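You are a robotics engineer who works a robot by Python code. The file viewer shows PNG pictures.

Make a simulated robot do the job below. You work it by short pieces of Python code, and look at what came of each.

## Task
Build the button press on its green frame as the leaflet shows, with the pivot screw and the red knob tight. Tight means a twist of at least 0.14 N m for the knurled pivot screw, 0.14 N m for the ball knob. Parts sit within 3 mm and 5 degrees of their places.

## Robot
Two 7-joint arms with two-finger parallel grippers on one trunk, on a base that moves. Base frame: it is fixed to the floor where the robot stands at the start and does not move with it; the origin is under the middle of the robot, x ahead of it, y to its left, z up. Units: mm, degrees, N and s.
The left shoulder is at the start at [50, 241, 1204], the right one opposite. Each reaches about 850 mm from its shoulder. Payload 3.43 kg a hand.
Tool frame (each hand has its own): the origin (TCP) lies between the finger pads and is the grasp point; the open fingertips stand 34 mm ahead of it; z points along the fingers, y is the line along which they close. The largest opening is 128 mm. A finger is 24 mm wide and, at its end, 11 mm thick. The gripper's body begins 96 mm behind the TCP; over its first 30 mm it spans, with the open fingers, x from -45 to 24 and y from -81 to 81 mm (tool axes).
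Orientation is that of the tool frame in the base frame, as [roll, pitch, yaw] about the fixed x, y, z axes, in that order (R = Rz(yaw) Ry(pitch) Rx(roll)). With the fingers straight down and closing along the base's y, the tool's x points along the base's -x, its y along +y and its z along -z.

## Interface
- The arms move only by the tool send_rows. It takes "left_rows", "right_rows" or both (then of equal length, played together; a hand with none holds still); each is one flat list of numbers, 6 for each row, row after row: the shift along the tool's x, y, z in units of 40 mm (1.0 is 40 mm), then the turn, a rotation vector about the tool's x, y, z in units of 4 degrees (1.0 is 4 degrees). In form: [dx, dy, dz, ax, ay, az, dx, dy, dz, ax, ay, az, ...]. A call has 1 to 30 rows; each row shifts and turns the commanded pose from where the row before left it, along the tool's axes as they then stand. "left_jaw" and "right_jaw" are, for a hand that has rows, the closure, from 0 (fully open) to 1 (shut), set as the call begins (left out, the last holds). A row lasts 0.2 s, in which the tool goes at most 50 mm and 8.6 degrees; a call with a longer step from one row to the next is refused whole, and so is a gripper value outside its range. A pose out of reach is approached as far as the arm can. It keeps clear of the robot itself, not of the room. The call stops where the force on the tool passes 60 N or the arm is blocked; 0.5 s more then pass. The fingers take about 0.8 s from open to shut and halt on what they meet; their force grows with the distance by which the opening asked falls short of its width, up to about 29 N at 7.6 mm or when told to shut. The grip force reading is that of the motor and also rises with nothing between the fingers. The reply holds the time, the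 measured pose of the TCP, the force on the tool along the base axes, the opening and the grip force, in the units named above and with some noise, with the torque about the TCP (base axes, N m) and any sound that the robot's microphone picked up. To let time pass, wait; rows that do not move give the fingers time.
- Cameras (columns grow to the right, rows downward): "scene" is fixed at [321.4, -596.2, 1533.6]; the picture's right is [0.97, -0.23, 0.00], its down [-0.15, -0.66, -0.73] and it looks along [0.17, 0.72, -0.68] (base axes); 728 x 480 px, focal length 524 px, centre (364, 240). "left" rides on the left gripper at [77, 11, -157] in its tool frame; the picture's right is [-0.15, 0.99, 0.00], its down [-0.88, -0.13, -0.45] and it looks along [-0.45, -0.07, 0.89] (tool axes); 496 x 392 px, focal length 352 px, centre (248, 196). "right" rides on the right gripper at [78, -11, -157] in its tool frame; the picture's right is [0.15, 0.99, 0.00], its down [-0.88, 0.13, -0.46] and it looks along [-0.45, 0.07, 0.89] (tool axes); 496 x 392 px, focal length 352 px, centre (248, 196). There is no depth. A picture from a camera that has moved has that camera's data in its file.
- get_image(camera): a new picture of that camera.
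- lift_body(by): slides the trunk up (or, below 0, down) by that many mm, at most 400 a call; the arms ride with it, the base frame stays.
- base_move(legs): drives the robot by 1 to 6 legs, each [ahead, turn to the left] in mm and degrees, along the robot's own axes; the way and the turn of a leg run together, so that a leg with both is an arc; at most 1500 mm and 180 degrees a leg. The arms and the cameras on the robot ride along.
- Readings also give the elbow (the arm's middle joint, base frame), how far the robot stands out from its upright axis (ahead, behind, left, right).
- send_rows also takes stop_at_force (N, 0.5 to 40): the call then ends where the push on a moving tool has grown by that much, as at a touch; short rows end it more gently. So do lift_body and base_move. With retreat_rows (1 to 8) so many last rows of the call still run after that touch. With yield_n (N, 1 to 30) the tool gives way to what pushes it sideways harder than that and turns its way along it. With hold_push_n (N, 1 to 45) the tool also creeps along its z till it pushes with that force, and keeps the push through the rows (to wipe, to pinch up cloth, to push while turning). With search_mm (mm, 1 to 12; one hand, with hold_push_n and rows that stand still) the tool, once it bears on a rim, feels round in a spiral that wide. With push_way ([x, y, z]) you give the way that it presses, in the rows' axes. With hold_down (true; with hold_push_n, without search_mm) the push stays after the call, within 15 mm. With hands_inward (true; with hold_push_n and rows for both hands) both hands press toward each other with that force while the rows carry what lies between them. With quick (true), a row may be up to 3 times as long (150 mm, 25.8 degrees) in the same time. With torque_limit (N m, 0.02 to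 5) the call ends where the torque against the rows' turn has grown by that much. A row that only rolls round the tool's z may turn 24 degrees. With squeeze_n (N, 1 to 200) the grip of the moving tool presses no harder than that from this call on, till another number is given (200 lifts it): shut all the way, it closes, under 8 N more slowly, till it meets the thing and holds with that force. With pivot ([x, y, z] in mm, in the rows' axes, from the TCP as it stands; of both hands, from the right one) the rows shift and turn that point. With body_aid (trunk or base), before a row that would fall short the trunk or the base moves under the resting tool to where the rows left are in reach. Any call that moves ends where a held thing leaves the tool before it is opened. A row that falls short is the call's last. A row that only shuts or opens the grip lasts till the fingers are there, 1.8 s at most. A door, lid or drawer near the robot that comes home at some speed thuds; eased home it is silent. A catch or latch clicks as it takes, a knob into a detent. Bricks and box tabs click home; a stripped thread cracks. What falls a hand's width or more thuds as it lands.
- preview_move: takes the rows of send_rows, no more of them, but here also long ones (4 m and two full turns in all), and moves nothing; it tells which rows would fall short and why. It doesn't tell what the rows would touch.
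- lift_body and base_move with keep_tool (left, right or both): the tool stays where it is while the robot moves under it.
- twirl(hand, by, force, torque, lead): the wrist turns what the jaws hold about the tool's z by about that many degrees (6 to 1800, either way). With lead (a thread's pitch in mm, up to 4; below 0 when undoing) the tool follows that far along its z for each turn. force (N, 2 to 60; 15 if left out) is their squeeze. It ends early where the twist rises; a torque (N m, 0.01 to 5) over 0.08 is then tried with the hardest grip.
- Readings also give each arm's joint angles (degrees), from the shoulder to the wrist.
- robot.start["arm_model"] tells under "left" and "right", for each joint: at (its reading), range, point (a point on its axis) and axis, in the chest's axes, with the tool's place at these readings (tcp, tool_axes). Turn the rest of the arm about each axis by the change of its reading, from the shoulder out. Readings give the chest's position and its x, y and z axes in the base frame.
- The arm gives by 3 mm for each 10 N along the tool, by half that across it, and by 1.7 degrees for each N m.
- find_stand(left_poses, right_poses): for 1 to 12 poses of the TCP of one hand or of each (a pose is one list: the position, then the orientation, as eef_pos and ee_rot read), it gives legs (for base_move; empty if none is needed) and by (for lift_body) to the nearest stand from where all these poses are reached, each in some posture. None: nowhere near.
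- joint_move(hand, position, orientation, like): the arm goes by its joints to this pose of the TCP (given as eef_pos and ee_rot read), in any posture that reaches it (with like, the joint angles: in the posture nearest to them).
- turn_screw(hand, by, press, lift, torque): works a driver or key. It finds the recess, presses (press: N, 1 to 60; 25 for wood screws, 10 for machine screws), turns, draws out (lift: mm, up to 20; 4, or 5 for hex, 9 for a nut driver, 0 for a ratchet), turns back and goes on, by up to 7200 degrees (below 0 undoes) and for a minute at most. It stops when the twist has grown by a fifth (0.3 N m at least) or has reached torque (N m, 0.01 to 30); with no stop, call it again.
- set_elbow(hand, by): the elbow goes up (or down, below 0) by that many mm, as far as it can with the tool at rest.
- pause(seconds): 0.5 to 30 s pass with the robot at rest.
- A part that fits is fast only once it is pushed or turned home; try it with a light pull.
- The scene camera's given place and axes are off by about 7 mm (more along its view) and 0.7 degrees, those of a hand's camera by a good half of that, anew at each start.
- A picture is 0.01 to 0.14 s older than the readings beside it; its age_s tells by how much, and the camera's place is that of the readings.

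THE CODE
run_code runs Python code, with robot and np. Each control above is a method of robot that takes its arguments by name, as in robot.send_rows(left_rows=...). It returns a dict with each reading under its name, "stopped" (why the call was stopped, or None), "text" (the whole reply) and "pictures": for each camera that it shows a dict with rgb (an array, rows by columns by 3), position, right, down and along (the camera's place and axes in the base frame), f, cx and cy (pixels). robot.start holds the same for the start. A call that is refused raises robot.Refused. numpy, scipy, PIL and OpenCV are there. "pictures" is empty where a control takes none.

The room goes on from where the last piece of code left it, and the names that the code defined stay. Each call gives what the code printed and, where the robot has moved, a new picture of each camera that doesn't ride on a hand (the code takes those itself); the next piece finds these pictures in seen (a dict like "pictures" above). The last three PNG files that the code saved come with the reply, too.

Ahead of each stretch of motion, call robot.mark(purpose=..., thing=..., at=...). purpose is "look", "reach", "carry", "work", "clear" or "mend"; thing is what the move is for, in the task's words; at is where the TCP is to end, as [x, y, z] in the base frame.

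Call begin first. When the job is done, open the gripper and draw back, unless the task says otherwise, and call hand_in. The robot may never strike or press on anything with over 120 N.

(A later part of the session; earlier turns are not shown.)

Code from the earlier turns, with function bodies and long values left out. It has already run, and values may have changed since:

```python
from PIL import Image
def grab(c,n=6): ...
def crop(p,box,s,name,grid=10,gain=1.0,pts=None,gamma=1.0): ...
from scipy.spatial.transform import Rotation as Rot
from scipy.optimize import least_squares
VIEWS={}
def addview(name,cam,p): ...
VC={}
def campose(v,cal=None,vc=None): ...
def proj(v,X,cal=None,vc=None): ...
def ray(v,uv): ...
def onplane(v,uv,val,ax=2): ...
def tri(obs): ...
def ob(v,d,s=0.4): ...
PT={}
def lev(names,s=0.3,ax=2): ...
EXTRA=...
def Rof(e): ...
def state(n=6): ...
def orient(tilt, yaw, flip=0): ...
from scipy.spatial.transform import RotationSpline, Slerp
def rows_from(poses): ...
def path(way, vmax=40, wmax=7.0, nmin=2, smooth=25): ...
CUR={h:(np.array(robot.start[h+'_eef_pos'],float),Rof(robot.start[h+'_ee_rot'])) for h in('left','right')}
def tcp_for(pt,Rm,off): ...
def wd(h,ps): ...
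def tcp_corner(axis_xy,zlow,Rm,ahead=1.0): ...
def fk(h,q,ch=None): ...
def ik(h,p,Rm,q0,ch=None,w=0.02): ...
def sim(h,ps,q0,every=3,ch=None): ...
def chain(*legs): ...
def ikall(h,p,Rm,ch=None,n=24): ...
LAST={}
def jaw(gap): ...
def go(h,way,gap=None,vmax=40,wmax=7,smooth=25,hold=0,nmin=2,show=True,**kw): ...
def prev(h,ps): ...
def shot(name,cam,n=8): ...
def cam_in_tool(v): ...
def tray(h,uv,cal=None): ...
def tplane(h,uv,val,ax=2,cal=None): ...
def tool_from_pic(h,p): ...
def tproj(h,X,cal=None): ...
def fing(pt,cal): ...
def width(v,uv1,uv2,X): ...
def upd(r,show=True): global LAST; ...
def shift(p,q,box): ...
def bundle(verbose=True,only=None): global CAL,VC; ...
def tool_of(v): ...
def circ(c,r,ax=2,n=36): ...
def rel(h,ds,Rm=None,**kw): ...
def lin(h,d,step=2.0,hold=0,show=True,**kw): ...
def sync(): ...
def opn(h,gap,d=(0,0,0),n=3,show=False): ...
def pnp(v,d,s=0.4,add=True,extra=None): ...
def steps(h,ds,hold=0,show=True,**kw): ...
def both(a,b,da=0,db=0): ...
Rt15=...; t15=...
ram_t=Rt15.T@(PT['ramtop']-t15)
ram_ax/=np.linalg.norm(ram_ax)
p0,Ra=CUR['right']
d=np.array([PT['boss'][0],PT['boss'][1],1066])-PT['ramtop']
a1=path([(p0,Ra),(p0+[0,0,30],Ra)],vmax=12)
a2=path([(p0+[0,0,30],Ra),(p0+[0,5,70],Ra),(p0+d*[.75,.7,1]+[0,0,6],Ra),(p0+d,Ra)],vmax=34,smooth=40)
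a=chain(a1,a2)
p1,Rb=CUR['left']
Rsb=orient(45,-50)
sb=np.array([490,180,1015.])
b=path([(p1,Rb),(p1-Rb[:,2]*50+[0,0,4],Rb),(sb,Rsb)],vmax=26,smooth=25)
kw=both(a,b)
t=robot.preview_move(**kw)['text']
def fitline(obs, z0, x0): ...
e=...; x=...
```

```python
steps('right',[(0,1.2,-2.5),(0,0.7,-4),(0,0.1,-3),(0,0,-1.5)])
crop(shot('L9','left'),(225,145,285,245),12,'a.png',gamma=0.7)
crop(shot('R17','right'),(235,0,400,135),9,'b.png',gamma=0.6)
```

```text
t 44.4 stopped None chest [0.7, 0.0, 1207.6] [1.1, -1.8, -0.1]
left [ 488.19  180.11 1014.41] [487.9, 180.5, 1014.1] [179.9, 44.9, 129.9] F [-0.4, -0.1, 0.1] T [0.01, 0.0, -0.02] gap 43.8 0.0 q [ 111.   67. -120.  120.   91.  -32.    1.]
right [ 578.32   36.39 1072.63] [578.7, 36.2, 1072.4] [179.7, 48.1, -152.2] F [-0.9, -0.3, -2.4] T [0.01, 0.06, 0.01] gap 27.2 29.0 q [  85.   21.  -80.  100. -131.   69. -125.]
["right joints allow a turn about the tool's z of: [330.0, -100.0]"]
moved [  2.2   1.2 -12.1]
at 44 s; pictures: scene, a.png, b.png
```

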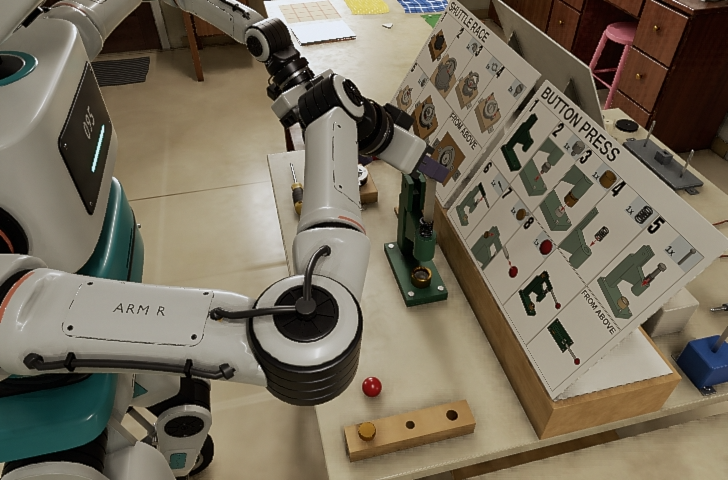

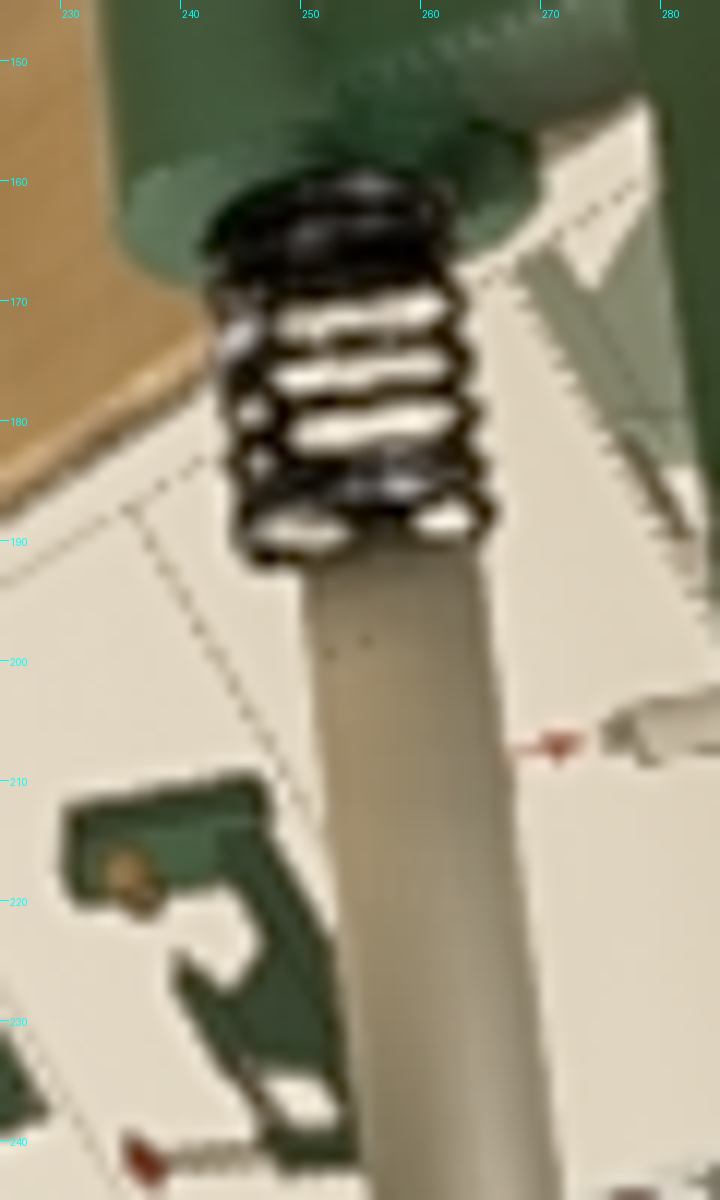

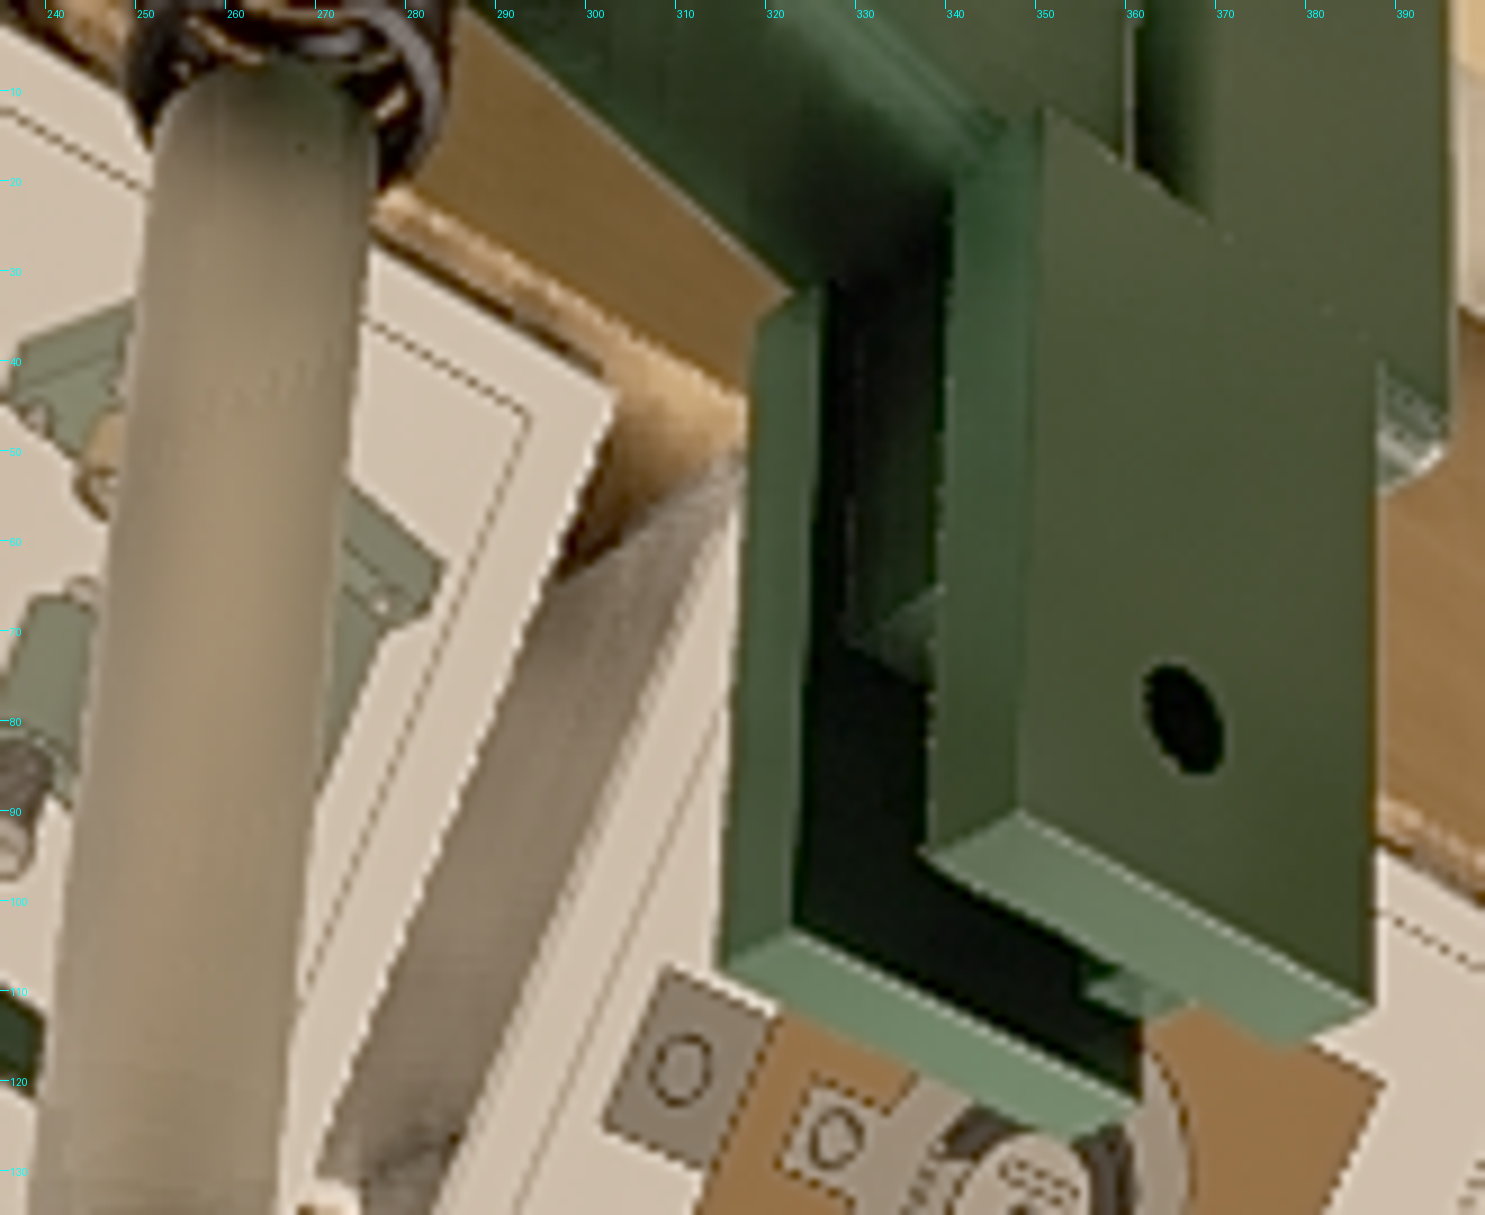

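```python
pnp('R17',dict(c1=(348.2,89.7),c2=(337.4,94.8),c3=(323,102.6),c1b=(387.7,111.6),piv=(366.5,79.9)),add=False)
sh=shift(VIEWS['L8']['p'],VIEWS['L9']['p'],(190,60,290,150));print(sh,VIEWS['L9']['t']-VIEWS['L8']['t'])
VC['L9']=VC['L8']
x,e=fitline([('L9',(258.25-sh[0][0],200-sh[0][1]),.3),('L9',(263.3-sh[0][0],240-sh[0][1]),.3),('R17',(264.3,20),.3),('R17',(253.05,120),.3)],950,PT['boss'])
print(x[:2],np.degrees(x[2:]))
print(tri([('L8',(255.3,188.2)),('R17',(266.7,7))]))
```

```text
R17 [-0.35  0.52  0.62 -0.01 -0.01 -0.02] {'c1': [-0.1, -0.1], 'c2': [0.0, 0.6], 'c3': [0.3, 0.1], 'c1b': [-0.1, -0.1], 'piv': [-0.2, -0.3]}
(array([0.01, 0.07], dtype=float32), 0.9998092170391542) [-0.1  0.1 -0.2]
[596.46  46.15] [0.34 0.18]
[594.58  45.58 948.41]
at 44 s; pictures: none, as the robot has not moved
```

```python
steps('right',[(-1.2,-0.2,-0.8),(-0.3,0,-1.5),(0,0,-1.0)],stop_at_force=3)
crop(shot('L10','left'),(225,145,285,245),12,'a.png',gamma=0.7)
crop(shot('R18','right'),(235,0,400,135),9,'b.png',gamma=0.6)
```

```text
t 45.3 stopped None chest [0.7, 0.0, 1207.5] [1.1, -1.8, -0.1]
left [ 488.24  180.06 1014.41] [487.9, 180.5, 1014.1] [179.9, 44.9, 129.9] F [-0.6, 0.2, 0.3] T [-0.04, 0.01, -0.03] gap 43.8 0.1 q [ 111.   67. -120.  120.   91.  -32.    1.]
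right [ 577.21   37.15 1068.57] [576.5, 36.6, 1069.2] [179.7, 47.9, -152.3] F [0.7, 0.6, -1.1] T [-0.01, 0.07, 0.0] gap 27.2 28.9 q [  84.   21.  -80.  101. -132.   69. -125.]
["right joints allow a turn about the tool's z of: [330.0, -100.0]"]
moved [-2.2  0.4 -3.2]
at 45 s; pictures: scene, a.png, b.png
```

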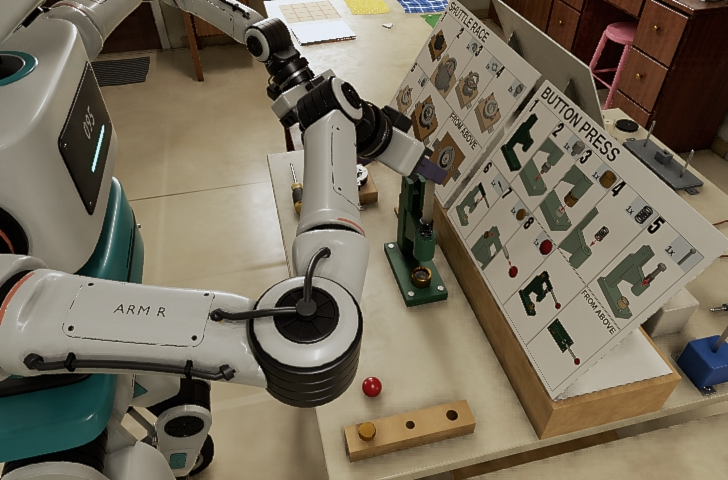

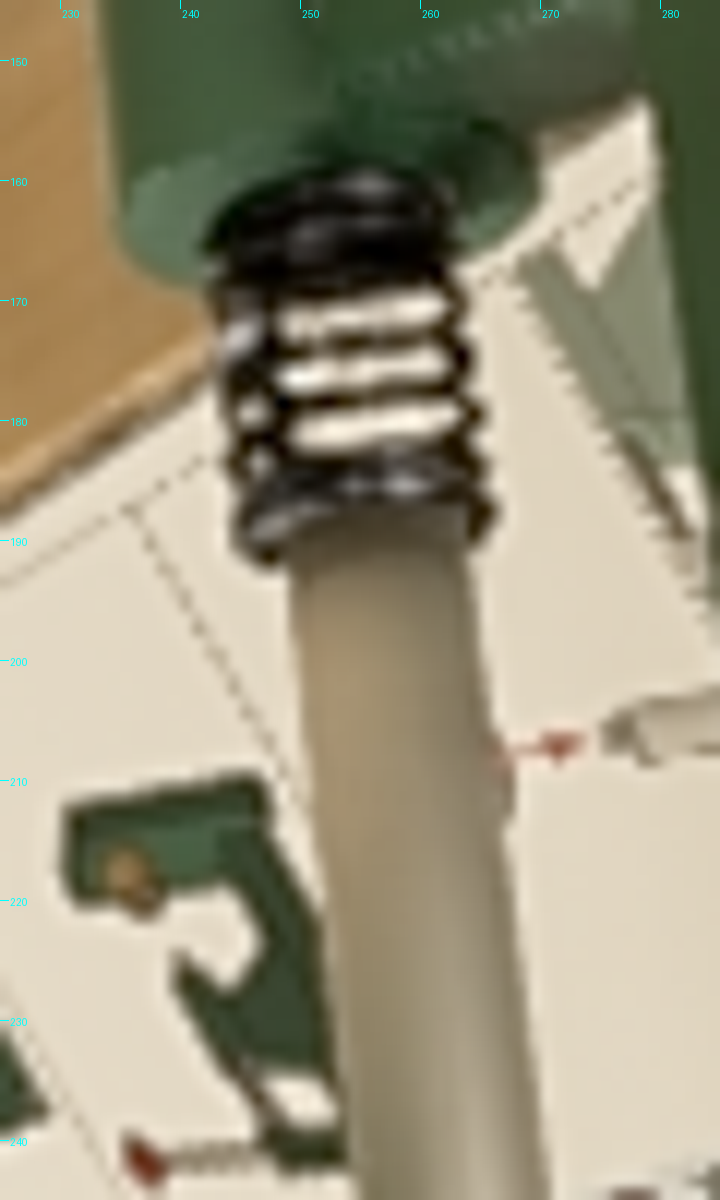

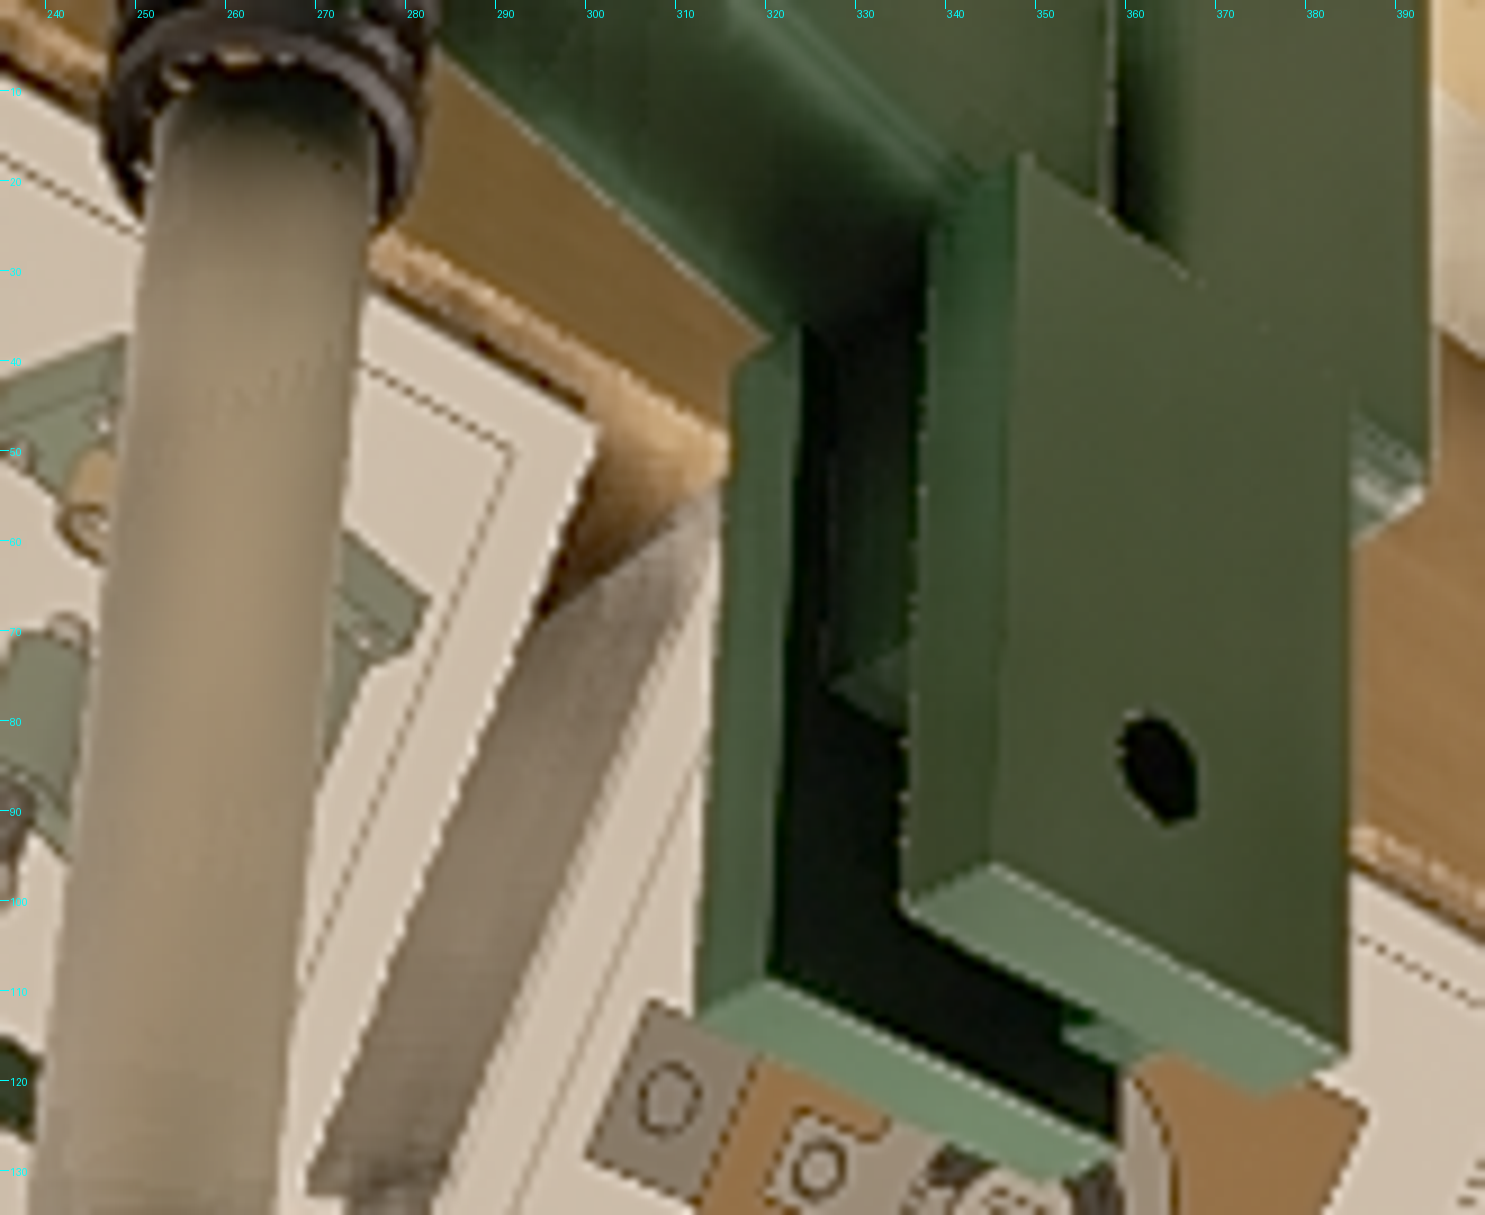

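```python
steps('right',[(0,-0.4,-3)]+[(0,0,-4)]*5+[(0,0,-2)]*5+[(0,0,-5)]*11,stop_at_force=4)
crop(shot('L11','left'),(215,100,300,260),8,'a.png',gamma=0.7)
crop(shot('R19','right'),(190,0,400,200),6,'b.png',gamma=0.6)
```

```text
t 50.2 stopped stopped in row 22 (right hand): the force on the tool changed by as much as was asked; the commanded pose now lies on the row's line, as far along as the tool got chest [0.7, 0.0, 1207.5] [1.1, -1.8, -0.1]
left [ 488.14  180.06 1014.45] [487.8, 180.5, 1014.1] [179.9, 44.9, 129.9] F [-0.2, 0.1, -0.3] T [-0.05, 0.02, 0.0] gap 43.8 0.1 q [ 111.   67. -120.  120.   91.  -32.    1.]
right [577.55  36.9  989.74] [576.6, 37.4, 990.2] [179.7, 47.9, -152.2] F [-0.5, -1.2, -2.1] T [-0.06, 0.05, -0.01] gap 27.2 29.0 q [  77.   21.  -85.   99. -142.   63. -121.]
["right joints allow a turn about the tool's z of: [330.0, -120.0]", "stopped in row 22 (right hand): the force on the tool changed by as much as was asked; the commanded pose now lies on the row's line, as far along as the tool got"]
moved [  0.1   0.8 -79. ]
at 50 s; pictures: scene, a.png, b.png
```

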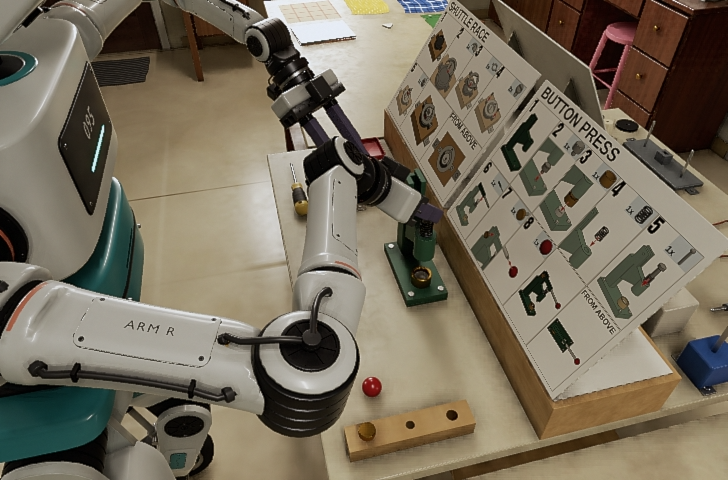

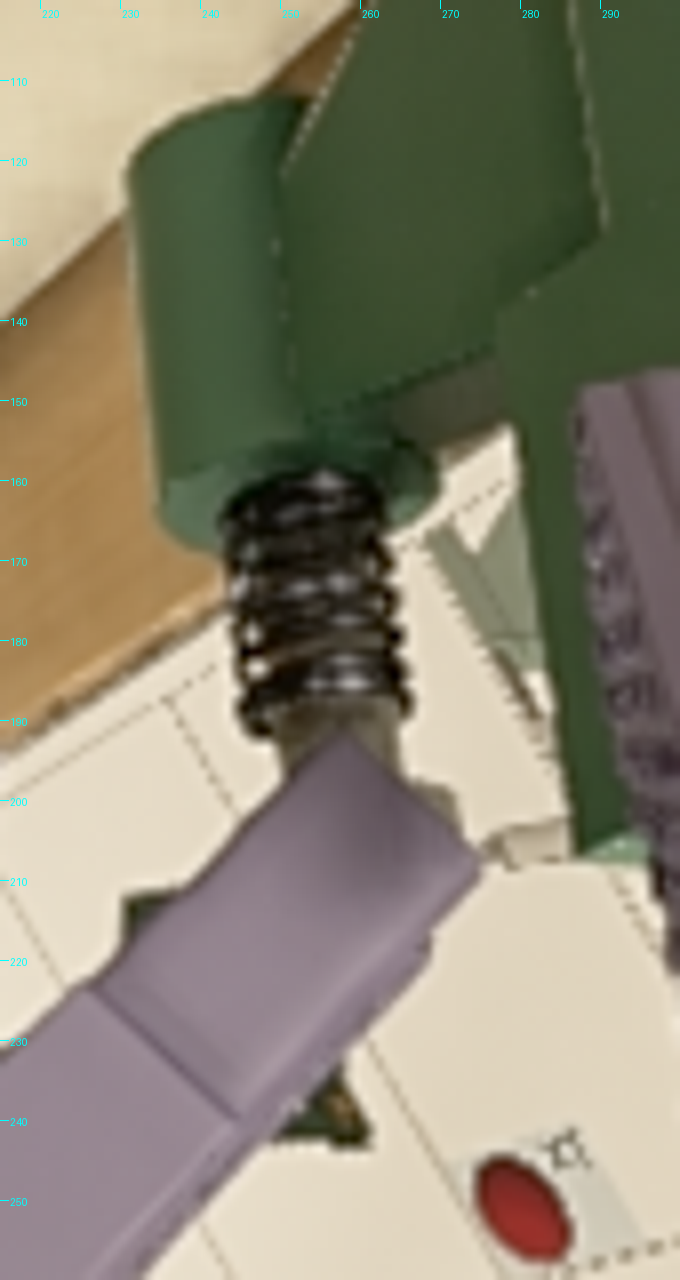

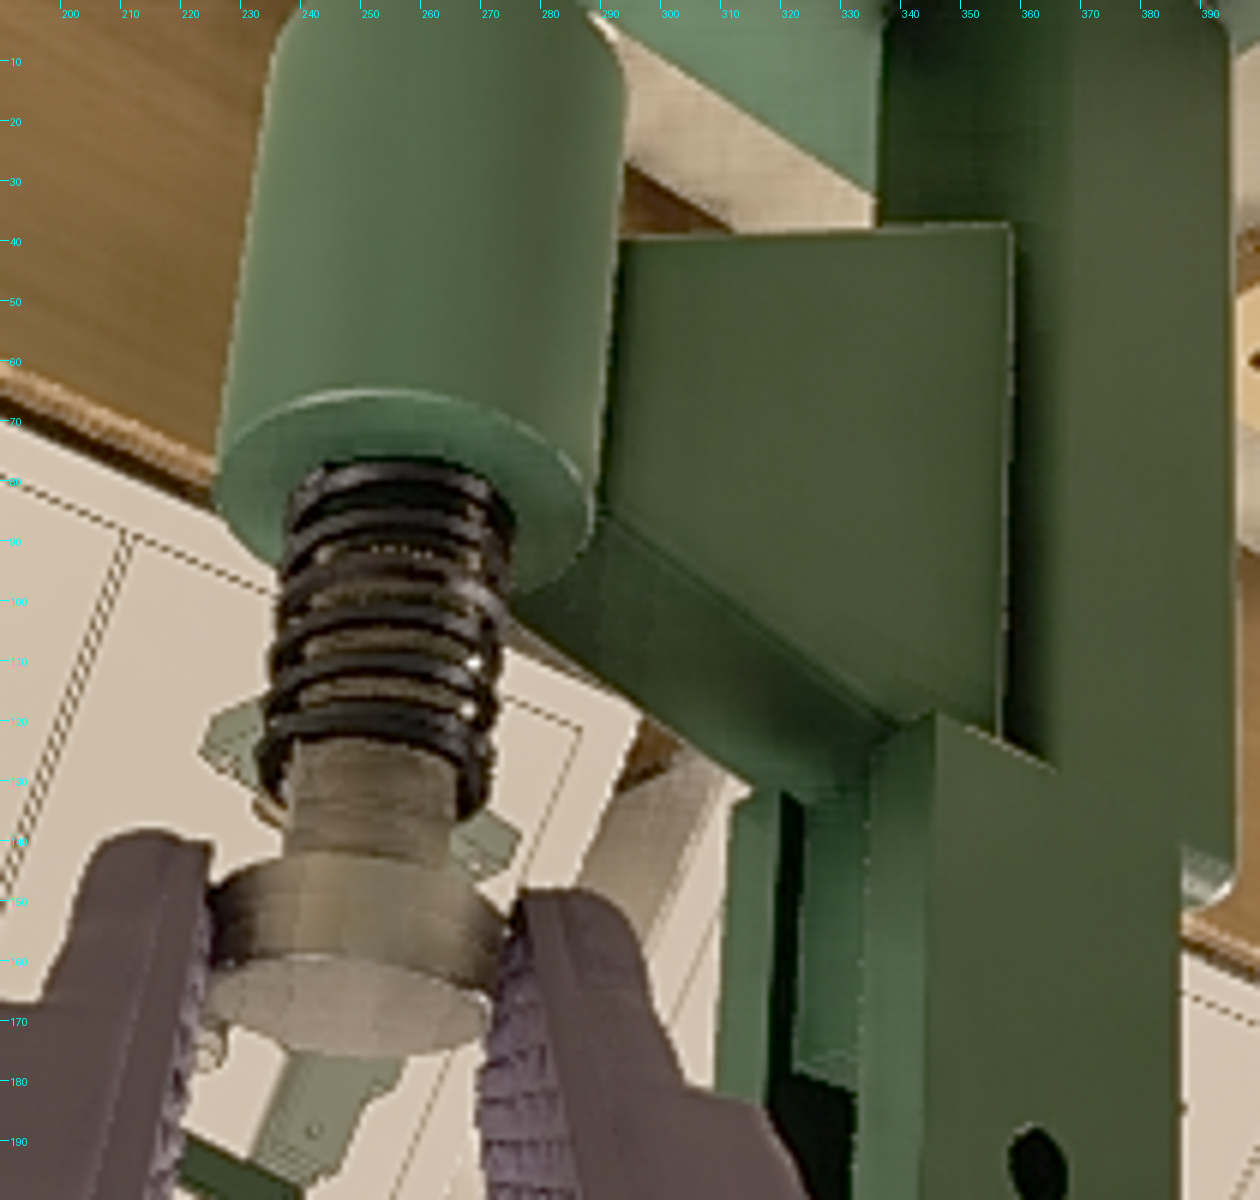

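```python
steps('right',[(0,-0.7,-2)]+[(0,0,-3)]*3+[(0,0,-1.5),(0,0,-1.0)],hold=2,stop_at_force=6)
crop(shot('R20','right'),(190,40,400,240),6,'b.png',gamma=0.6)
```

```text
t 52.0 stopped None chest [0.4, 0.0, 1207.6] [1.1, -1.8, -0.1]
left [ 488.    180.06 1014.52] [487.7, 180.5, 1014.2] [179.9, 44.9, 129.9] F [-0.14, -0.01, -0.06] T [-0.01, 0.03, 0.01] gap 43.8 0.0 q [ 111.   67. -120.  120.   91.  -32.    1.]
right [577.    36.87 977.37] [576.9, 37.0, 978.1] [179.7, 48.2, -152.2] F [-0.48, -0.51, 0.28] T [-0.03, 0.01, 0.0] gap 27.2 29.1 q [  76.   21.  -86.   99. -143.   62. -120.]
["right joints allow a turn about the tool's z of: [330.0, -120.0]"]
moved [  0.3  -0.4 -12.1]
at 52 s; pictures: scene, b.png
```

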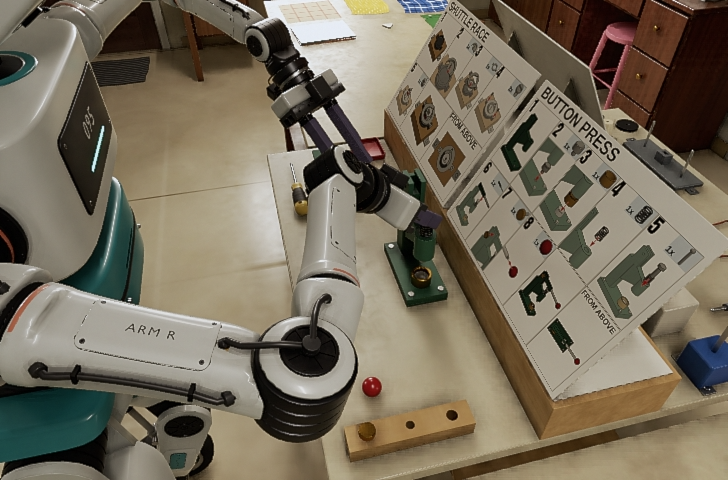

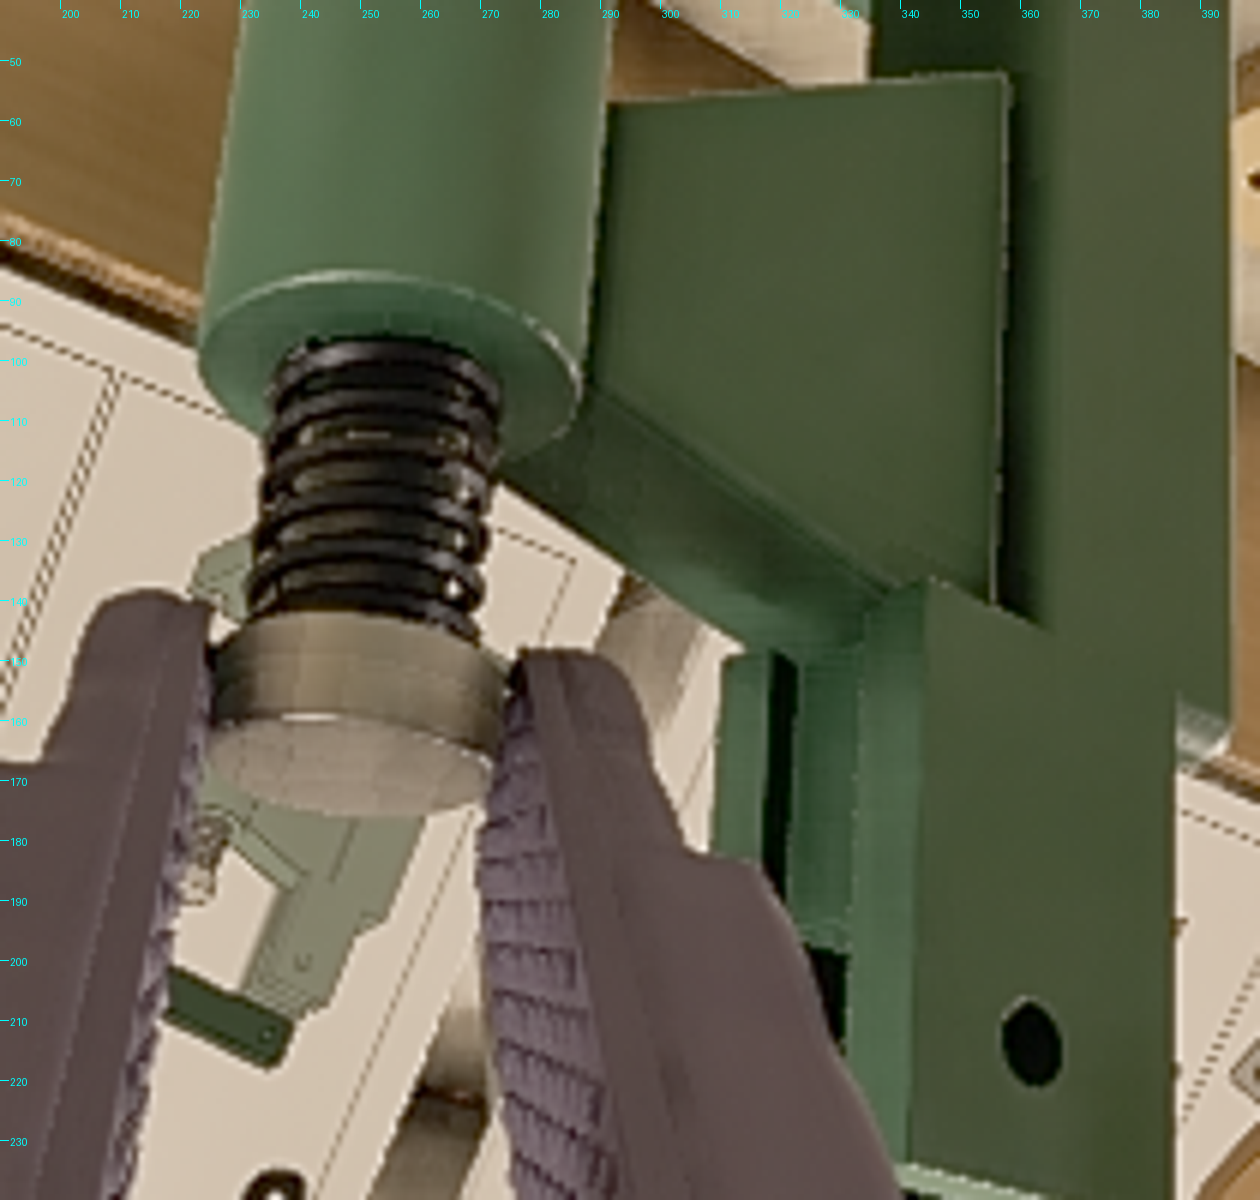

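```python
def qs(h): return np.array(LAST[h+'_joint angles'],float)
CH=np.array(LAST['chest position'],float)
p0,Ra=CUR['right']
gsc=np.array([PT['screw'][0],PT['screw'][1],PT['screw'][2]-10.5+33.5])
Psp=np.array([505,122.8,972.9])
for yaw in (0,30,60):
    Rv=orient(0,yaw)
    a=path([(p0,Ra),(p0-Ra[:,2]*45,Ra),(np.array([450,-180,930.]),orient(15,(yaw*2+28)/3)),(gsc+[0,0,35],Rv),(gsc,Rv)],vmax=36)
    print('yaw',yaw);q=sim('right',a,qs('right'),20)
    for roll in (-60,0,60):
        Rh=orient(90,0,roll)
        b=path([(gsc,Rv),(gsc+[0,0,50],Rv),(np.array([500,0,950.]),Slerp([0,1],Rot.from_matrix([Rv,Rh]))(0.7).as_matrix()),(Psp,Rh),(Psp+[45,0,0],Rh)])
        print(' roll',roll,robot.preview_move(right_rows=rows_from(chain(a[::2]+[a[-1]],b[::2]+[b[-1]])))['text'][:220])
```

```text
yaw 0
0 [577.  37. 977.] [  75.   21.  -86.   99. -143.   62. -121.] elb [ 338. -335. 1135.] 0.0
14 [ 420. -234.  848.] [  69.   52.  -87.  108. -106.   81. -123.] elb [ 244. -473. 1135.] 0.0
 roll -60 right hand would fall short: row 17, 18, 19 (row 17: the arm would meet the robot's body; short by 36.0 mm and 9.0 degrees; another posture of the arm reaches the last pose; with body_aid the robot looks for a place from
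 roll 0 right hand would fall short: row 16, 17, 18 (row 16: the arm would meet the robot's body; short by 30.0 mm and 7.0 degrees; another posture of the arm reaches the last pose; with body_aid the robot looks for a place from
 roll 60 right hand would fall short: row 17, 18, 19 (row 17: the arm would meet the robot's body; short by 33.0 mm and 8.0 degrees; another posture of the arm reaches the last pose; with body_aid the robot looks for a place from
yaw 30
0 [577.  37. 977.] [  75.   21.  -86.   99. -143.   62. -121.] elb [ 338. -335. 1135.] 0.0
13 [ 420. -234.  848.] [  73.   52.  -92.  108. -105.   79. -152.] elb [ 248. -473. 1147.] 0.0
 roll -60 right hand would fall short: row 15, 16, 17 (row 15: the arm would meet the robot's body; short by 34.0 mm and 7.0 degrees; another posture of the arm reaches the last pose; with body_aid the robot looks for a place from
 roll 0 right hand would fall short: row 15, 16, 17 (row 15: the arm would meet the robot's body; short by 29.0 mm and 6.0 degrees; another posture of the arm reaches the last pose; with body_aid the robot looks for a place from
 roll 60 right hand would fall short: row 13, 14, 15, 16, 17, 18, 19 (row 13: joint 5 at its end (1 is at the shoulder); short by 6.0 mm and 2.0 degrees; another posture of the arm reaches the last pose; with body_aid the robot l
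yaw 60
0 [577.  37. 977.] [  75.   21.  -86.   99. -143.   62. -121.] elb [ 338. -335. 1135.] 0.0
11 [ 430. -216.  899.] [ 108.   47. -127.  114.  -90.   59. -172.] elb [ 267. -456. 1265.] 7.2
12 [ 422. -230.  879.] [ 111.   42. -135.  113.  -90.   55. -172.] elb [ 278. -439. 1280.] 13.3
13 [ 420. -234.  858.] [ 111.   39. -140.  112.  -90.   51. -172.] elb [ 289. -426. 1283.] 12.9
14 [ 420. -234.  848.] [ 111.   38. -142.  111.  -90.   49. -172.] elb [ 293. -421. 1282.] 12.0
 roll -60 right hand would fall short: row 6, 7, 8, 9, 16, 17, 18 (row 6: joint 7 at its end (1 is at the shoulder); short by 41.0 mm and 9.0 degrees; another posture of the arm reaches the last pose; with body_aid the robot looks
 roll 0 right hand would fall short: row 6, 7, 8, 9, 17, 18, 19 (row 6: joint 7 at its end (1 is at the shoulder); short by 41.0 mm and 9.0 degrees; another posture of the arm reaches the last pose; with body_aid the robot looks
 roll 60 right hand would fall short: row 6, 7, 8, 9, 15, 16, 17, 18, 19, 20, 21 (row 6: joint 7 at its end (1 is at the shoulder); short by 41.0 mm and 9.0 degrees; another posture of the arm reaches the last pose; with body_aid
at 52 s; pictures: scene
```

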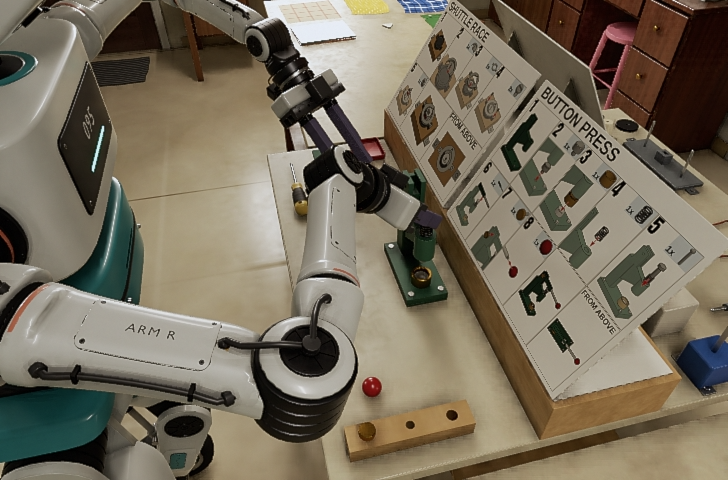

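```python
Rv=orient(0,-5);Rlv=orient(0,-90)
glv=np.array([(PT['lb1'][0]+PT['lb2'][0])/2,20.,808.1-14.5+33.5])
p0,Ra=CUR['right'];p1,Rb=CUR['left']
wr=lambda p0,Ra:[(p0-Ra[:,2]*45,Ra),(np.array([450,-180,935.]),orient(15,8)),(gsc+[0,0,32],Rv)]
wl=[(np.array([440,95,950.]),orient(18,-75)),(glv+[0,0,36],Rlv)]
a=path([(p0,Ra)]+wr(p0,Ra),vmax=36);b=path([(p1,Rb)]+wl,vmax=30,smooth=40)
print(len(a),len(b),wd('left',b))
t=robot.preview_move(**both(a,b,0,2))['text'];print(t)
sim('left',chain(b,path([b[-1],(glv,Rlv),(glv+[0,0,100],Rlv),(np.array([595,52,1040.]),Rlv),(np.array([595,52,1004.]),Rlv)])),qs('left'),4)
if 'every row' in t:
    robot.mark(purpose='clear',thing='ram',at=list(map(float,p0-Ra[:,2]*45)))
    r=opn('right',46,(0,0,0.5),3);print(r['right_finger_gap'])
    p0,Ra=CUR['right'];a=path([(p0,Ra)]+wr(p0,Ra),vmax=36)
    robot.mark(purpose='reach',thing='lever (left hand) and pivot screw (right hand)',at=list(map(float,glv)))
    r=upd(robot.send_rows(**both(a,b,0,2),left_jaw=jaw(36)))
    p=shot('L12','left');crop(p,(0,0,496,330),3,'a.png',grid=20,gamma=0.8,pts=[proj('L12',v) for v in PT.values()])
    p=shot('R21','right');crop(p,(0,0,496,330),3,'b.png',grid=20,gamma=0.8,pts=[proj('R21',v) for v in PT.values()])
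```

```text
14 12 [338. 340. 344. 350. 358. 368. 378. 389. 401. 417. 430. 435.]
every row is in reach
0 [ 488.  180. 1015.] [ 111.   68. -120.  120.   91.  -33.    1.] elb [ 180.  521. 1247.] 0.0
4 [459. 128. 975.] [ 110.   50. -119.  116.   97.  -44.   -5.] elb [ 252.  469. 1271.] 0.0
8 [425.  58. 907.] [ 105.   24. -121.  105.   98.  -54.   -7.] elb [ 334.  351. 1272.] 0.0
12 [410.  20. 850.] [  99.    9. -123.   96.   97.  -58.   -7.] elb [ 358.  271. 1243.] 0.0
16 [431.  24. 940.] [ 107.   12. -116.   96.  106.  -67.  -14.] elb [ 346.  289. 1289.] 0.0
20 [ 561.   46. 1019.] [ 106.    7. -111.   60.  114.  -82.  -41.] elb [ 350.  258. 1287.] 0.0
23 [ 595.   52. 1004.] [ 102.    2. -111.   46.  113.  -84.  -50.] elb [ 356.  232. 1264.] 0.0
45.8
t 56.2 stopped None chest [0.5, 0.2, 1207.9] [1.1, -1.8, -0.1]
left [411.22  19.98 862.08] [410.5, 20.8, 862.0] [179.9, 0.2, 90.0] F [0.5, -0.4, 0.4] T [0.01, -0.01, 0.02] gap 36.1 0.2 q [ 100.    9. -122.   96.   97.  -59.   -8.]
right [ 420.1  -233.94  879.69] [419.9, -233.9, 879.6] [179.7, 0.0, 174.8] F [-0.9, 0.4, -0.1] T [0.01, 0.02, 0.0] gap 45.8 0.1 q [  72.   53.  -84.  110. -104.   85. -117.]
["left joints allow a turn about the tool's z of: [160.0, -190.0]", "right joints allow a turn about the tool's z of: [290.0, -50.0]"]
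at 56 s; pictures: scene, a.png, b.png
```

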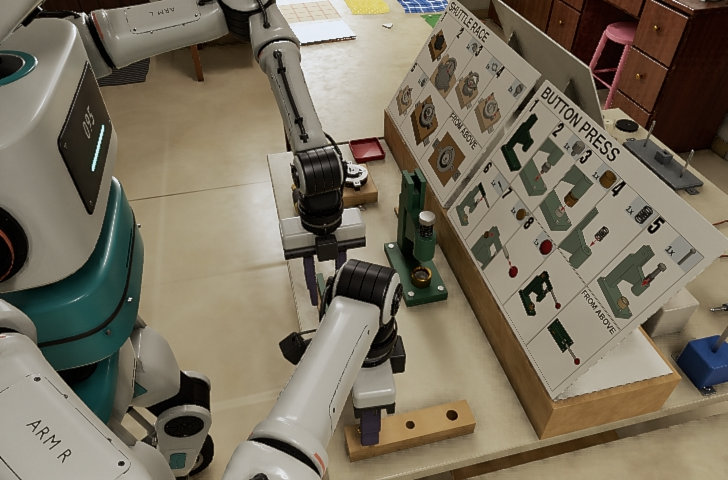

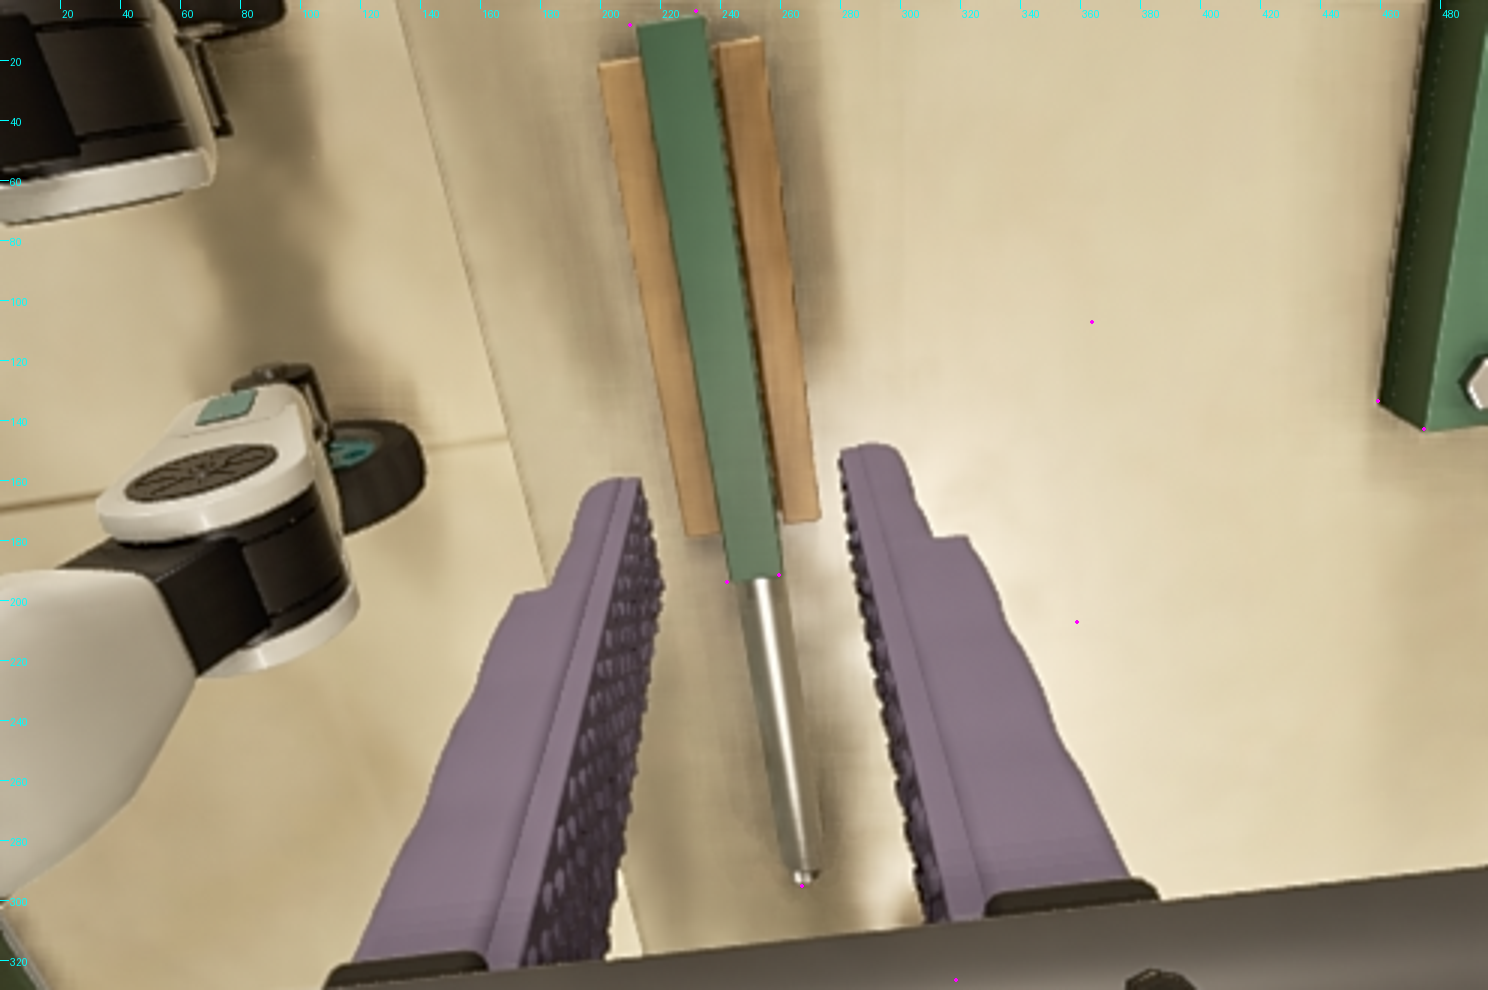

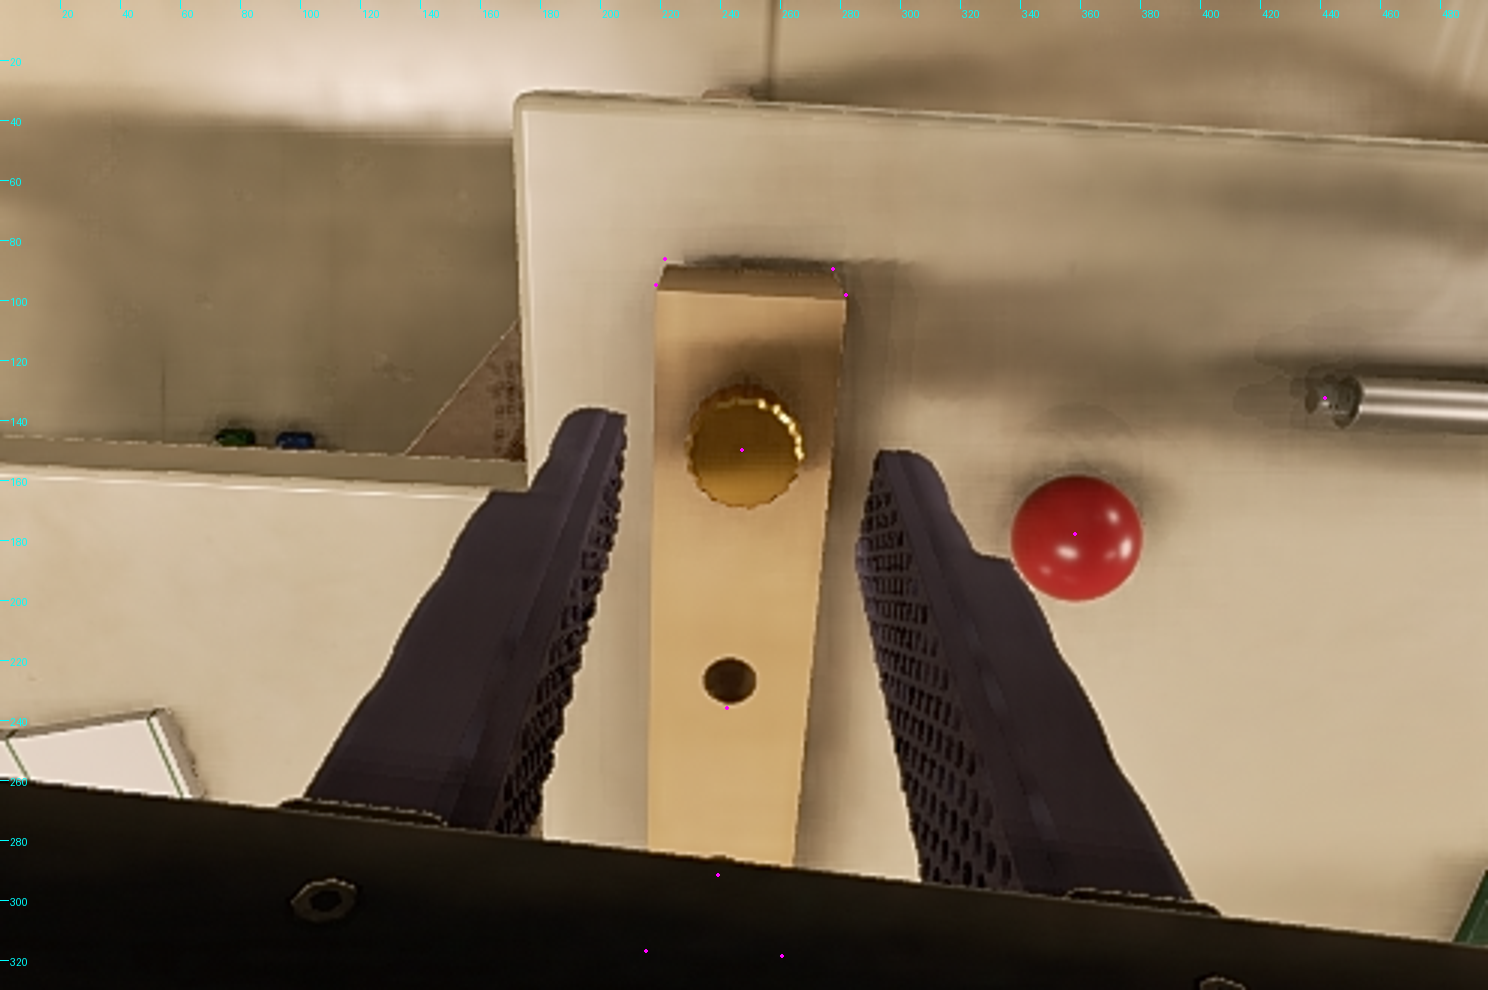

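```python
p=VIEWS['L12']['p'];a=crop(p,(190,0,280,50),10,'a.png');b=crop(p,(215,160,305,210),10,'a.png');c=crop(p,(406,105,496,155),10,'a.png')
def stack(ims,name):
    W=max(i.width for i in ims);Hh=sum(i.height for i in ims);o=Image.new('RGB',(W,Hh));y=0
    for i in ims:o.paste(i,(0,y));y+=i.height
    o.save(name)
stack([a,b,c],'a.png')
p=VIEWS['R21']['p'];crop(p,(205,75,395,210),8,'b.png')
```

```text
at 56 s; pictures: a.png, b.png
```

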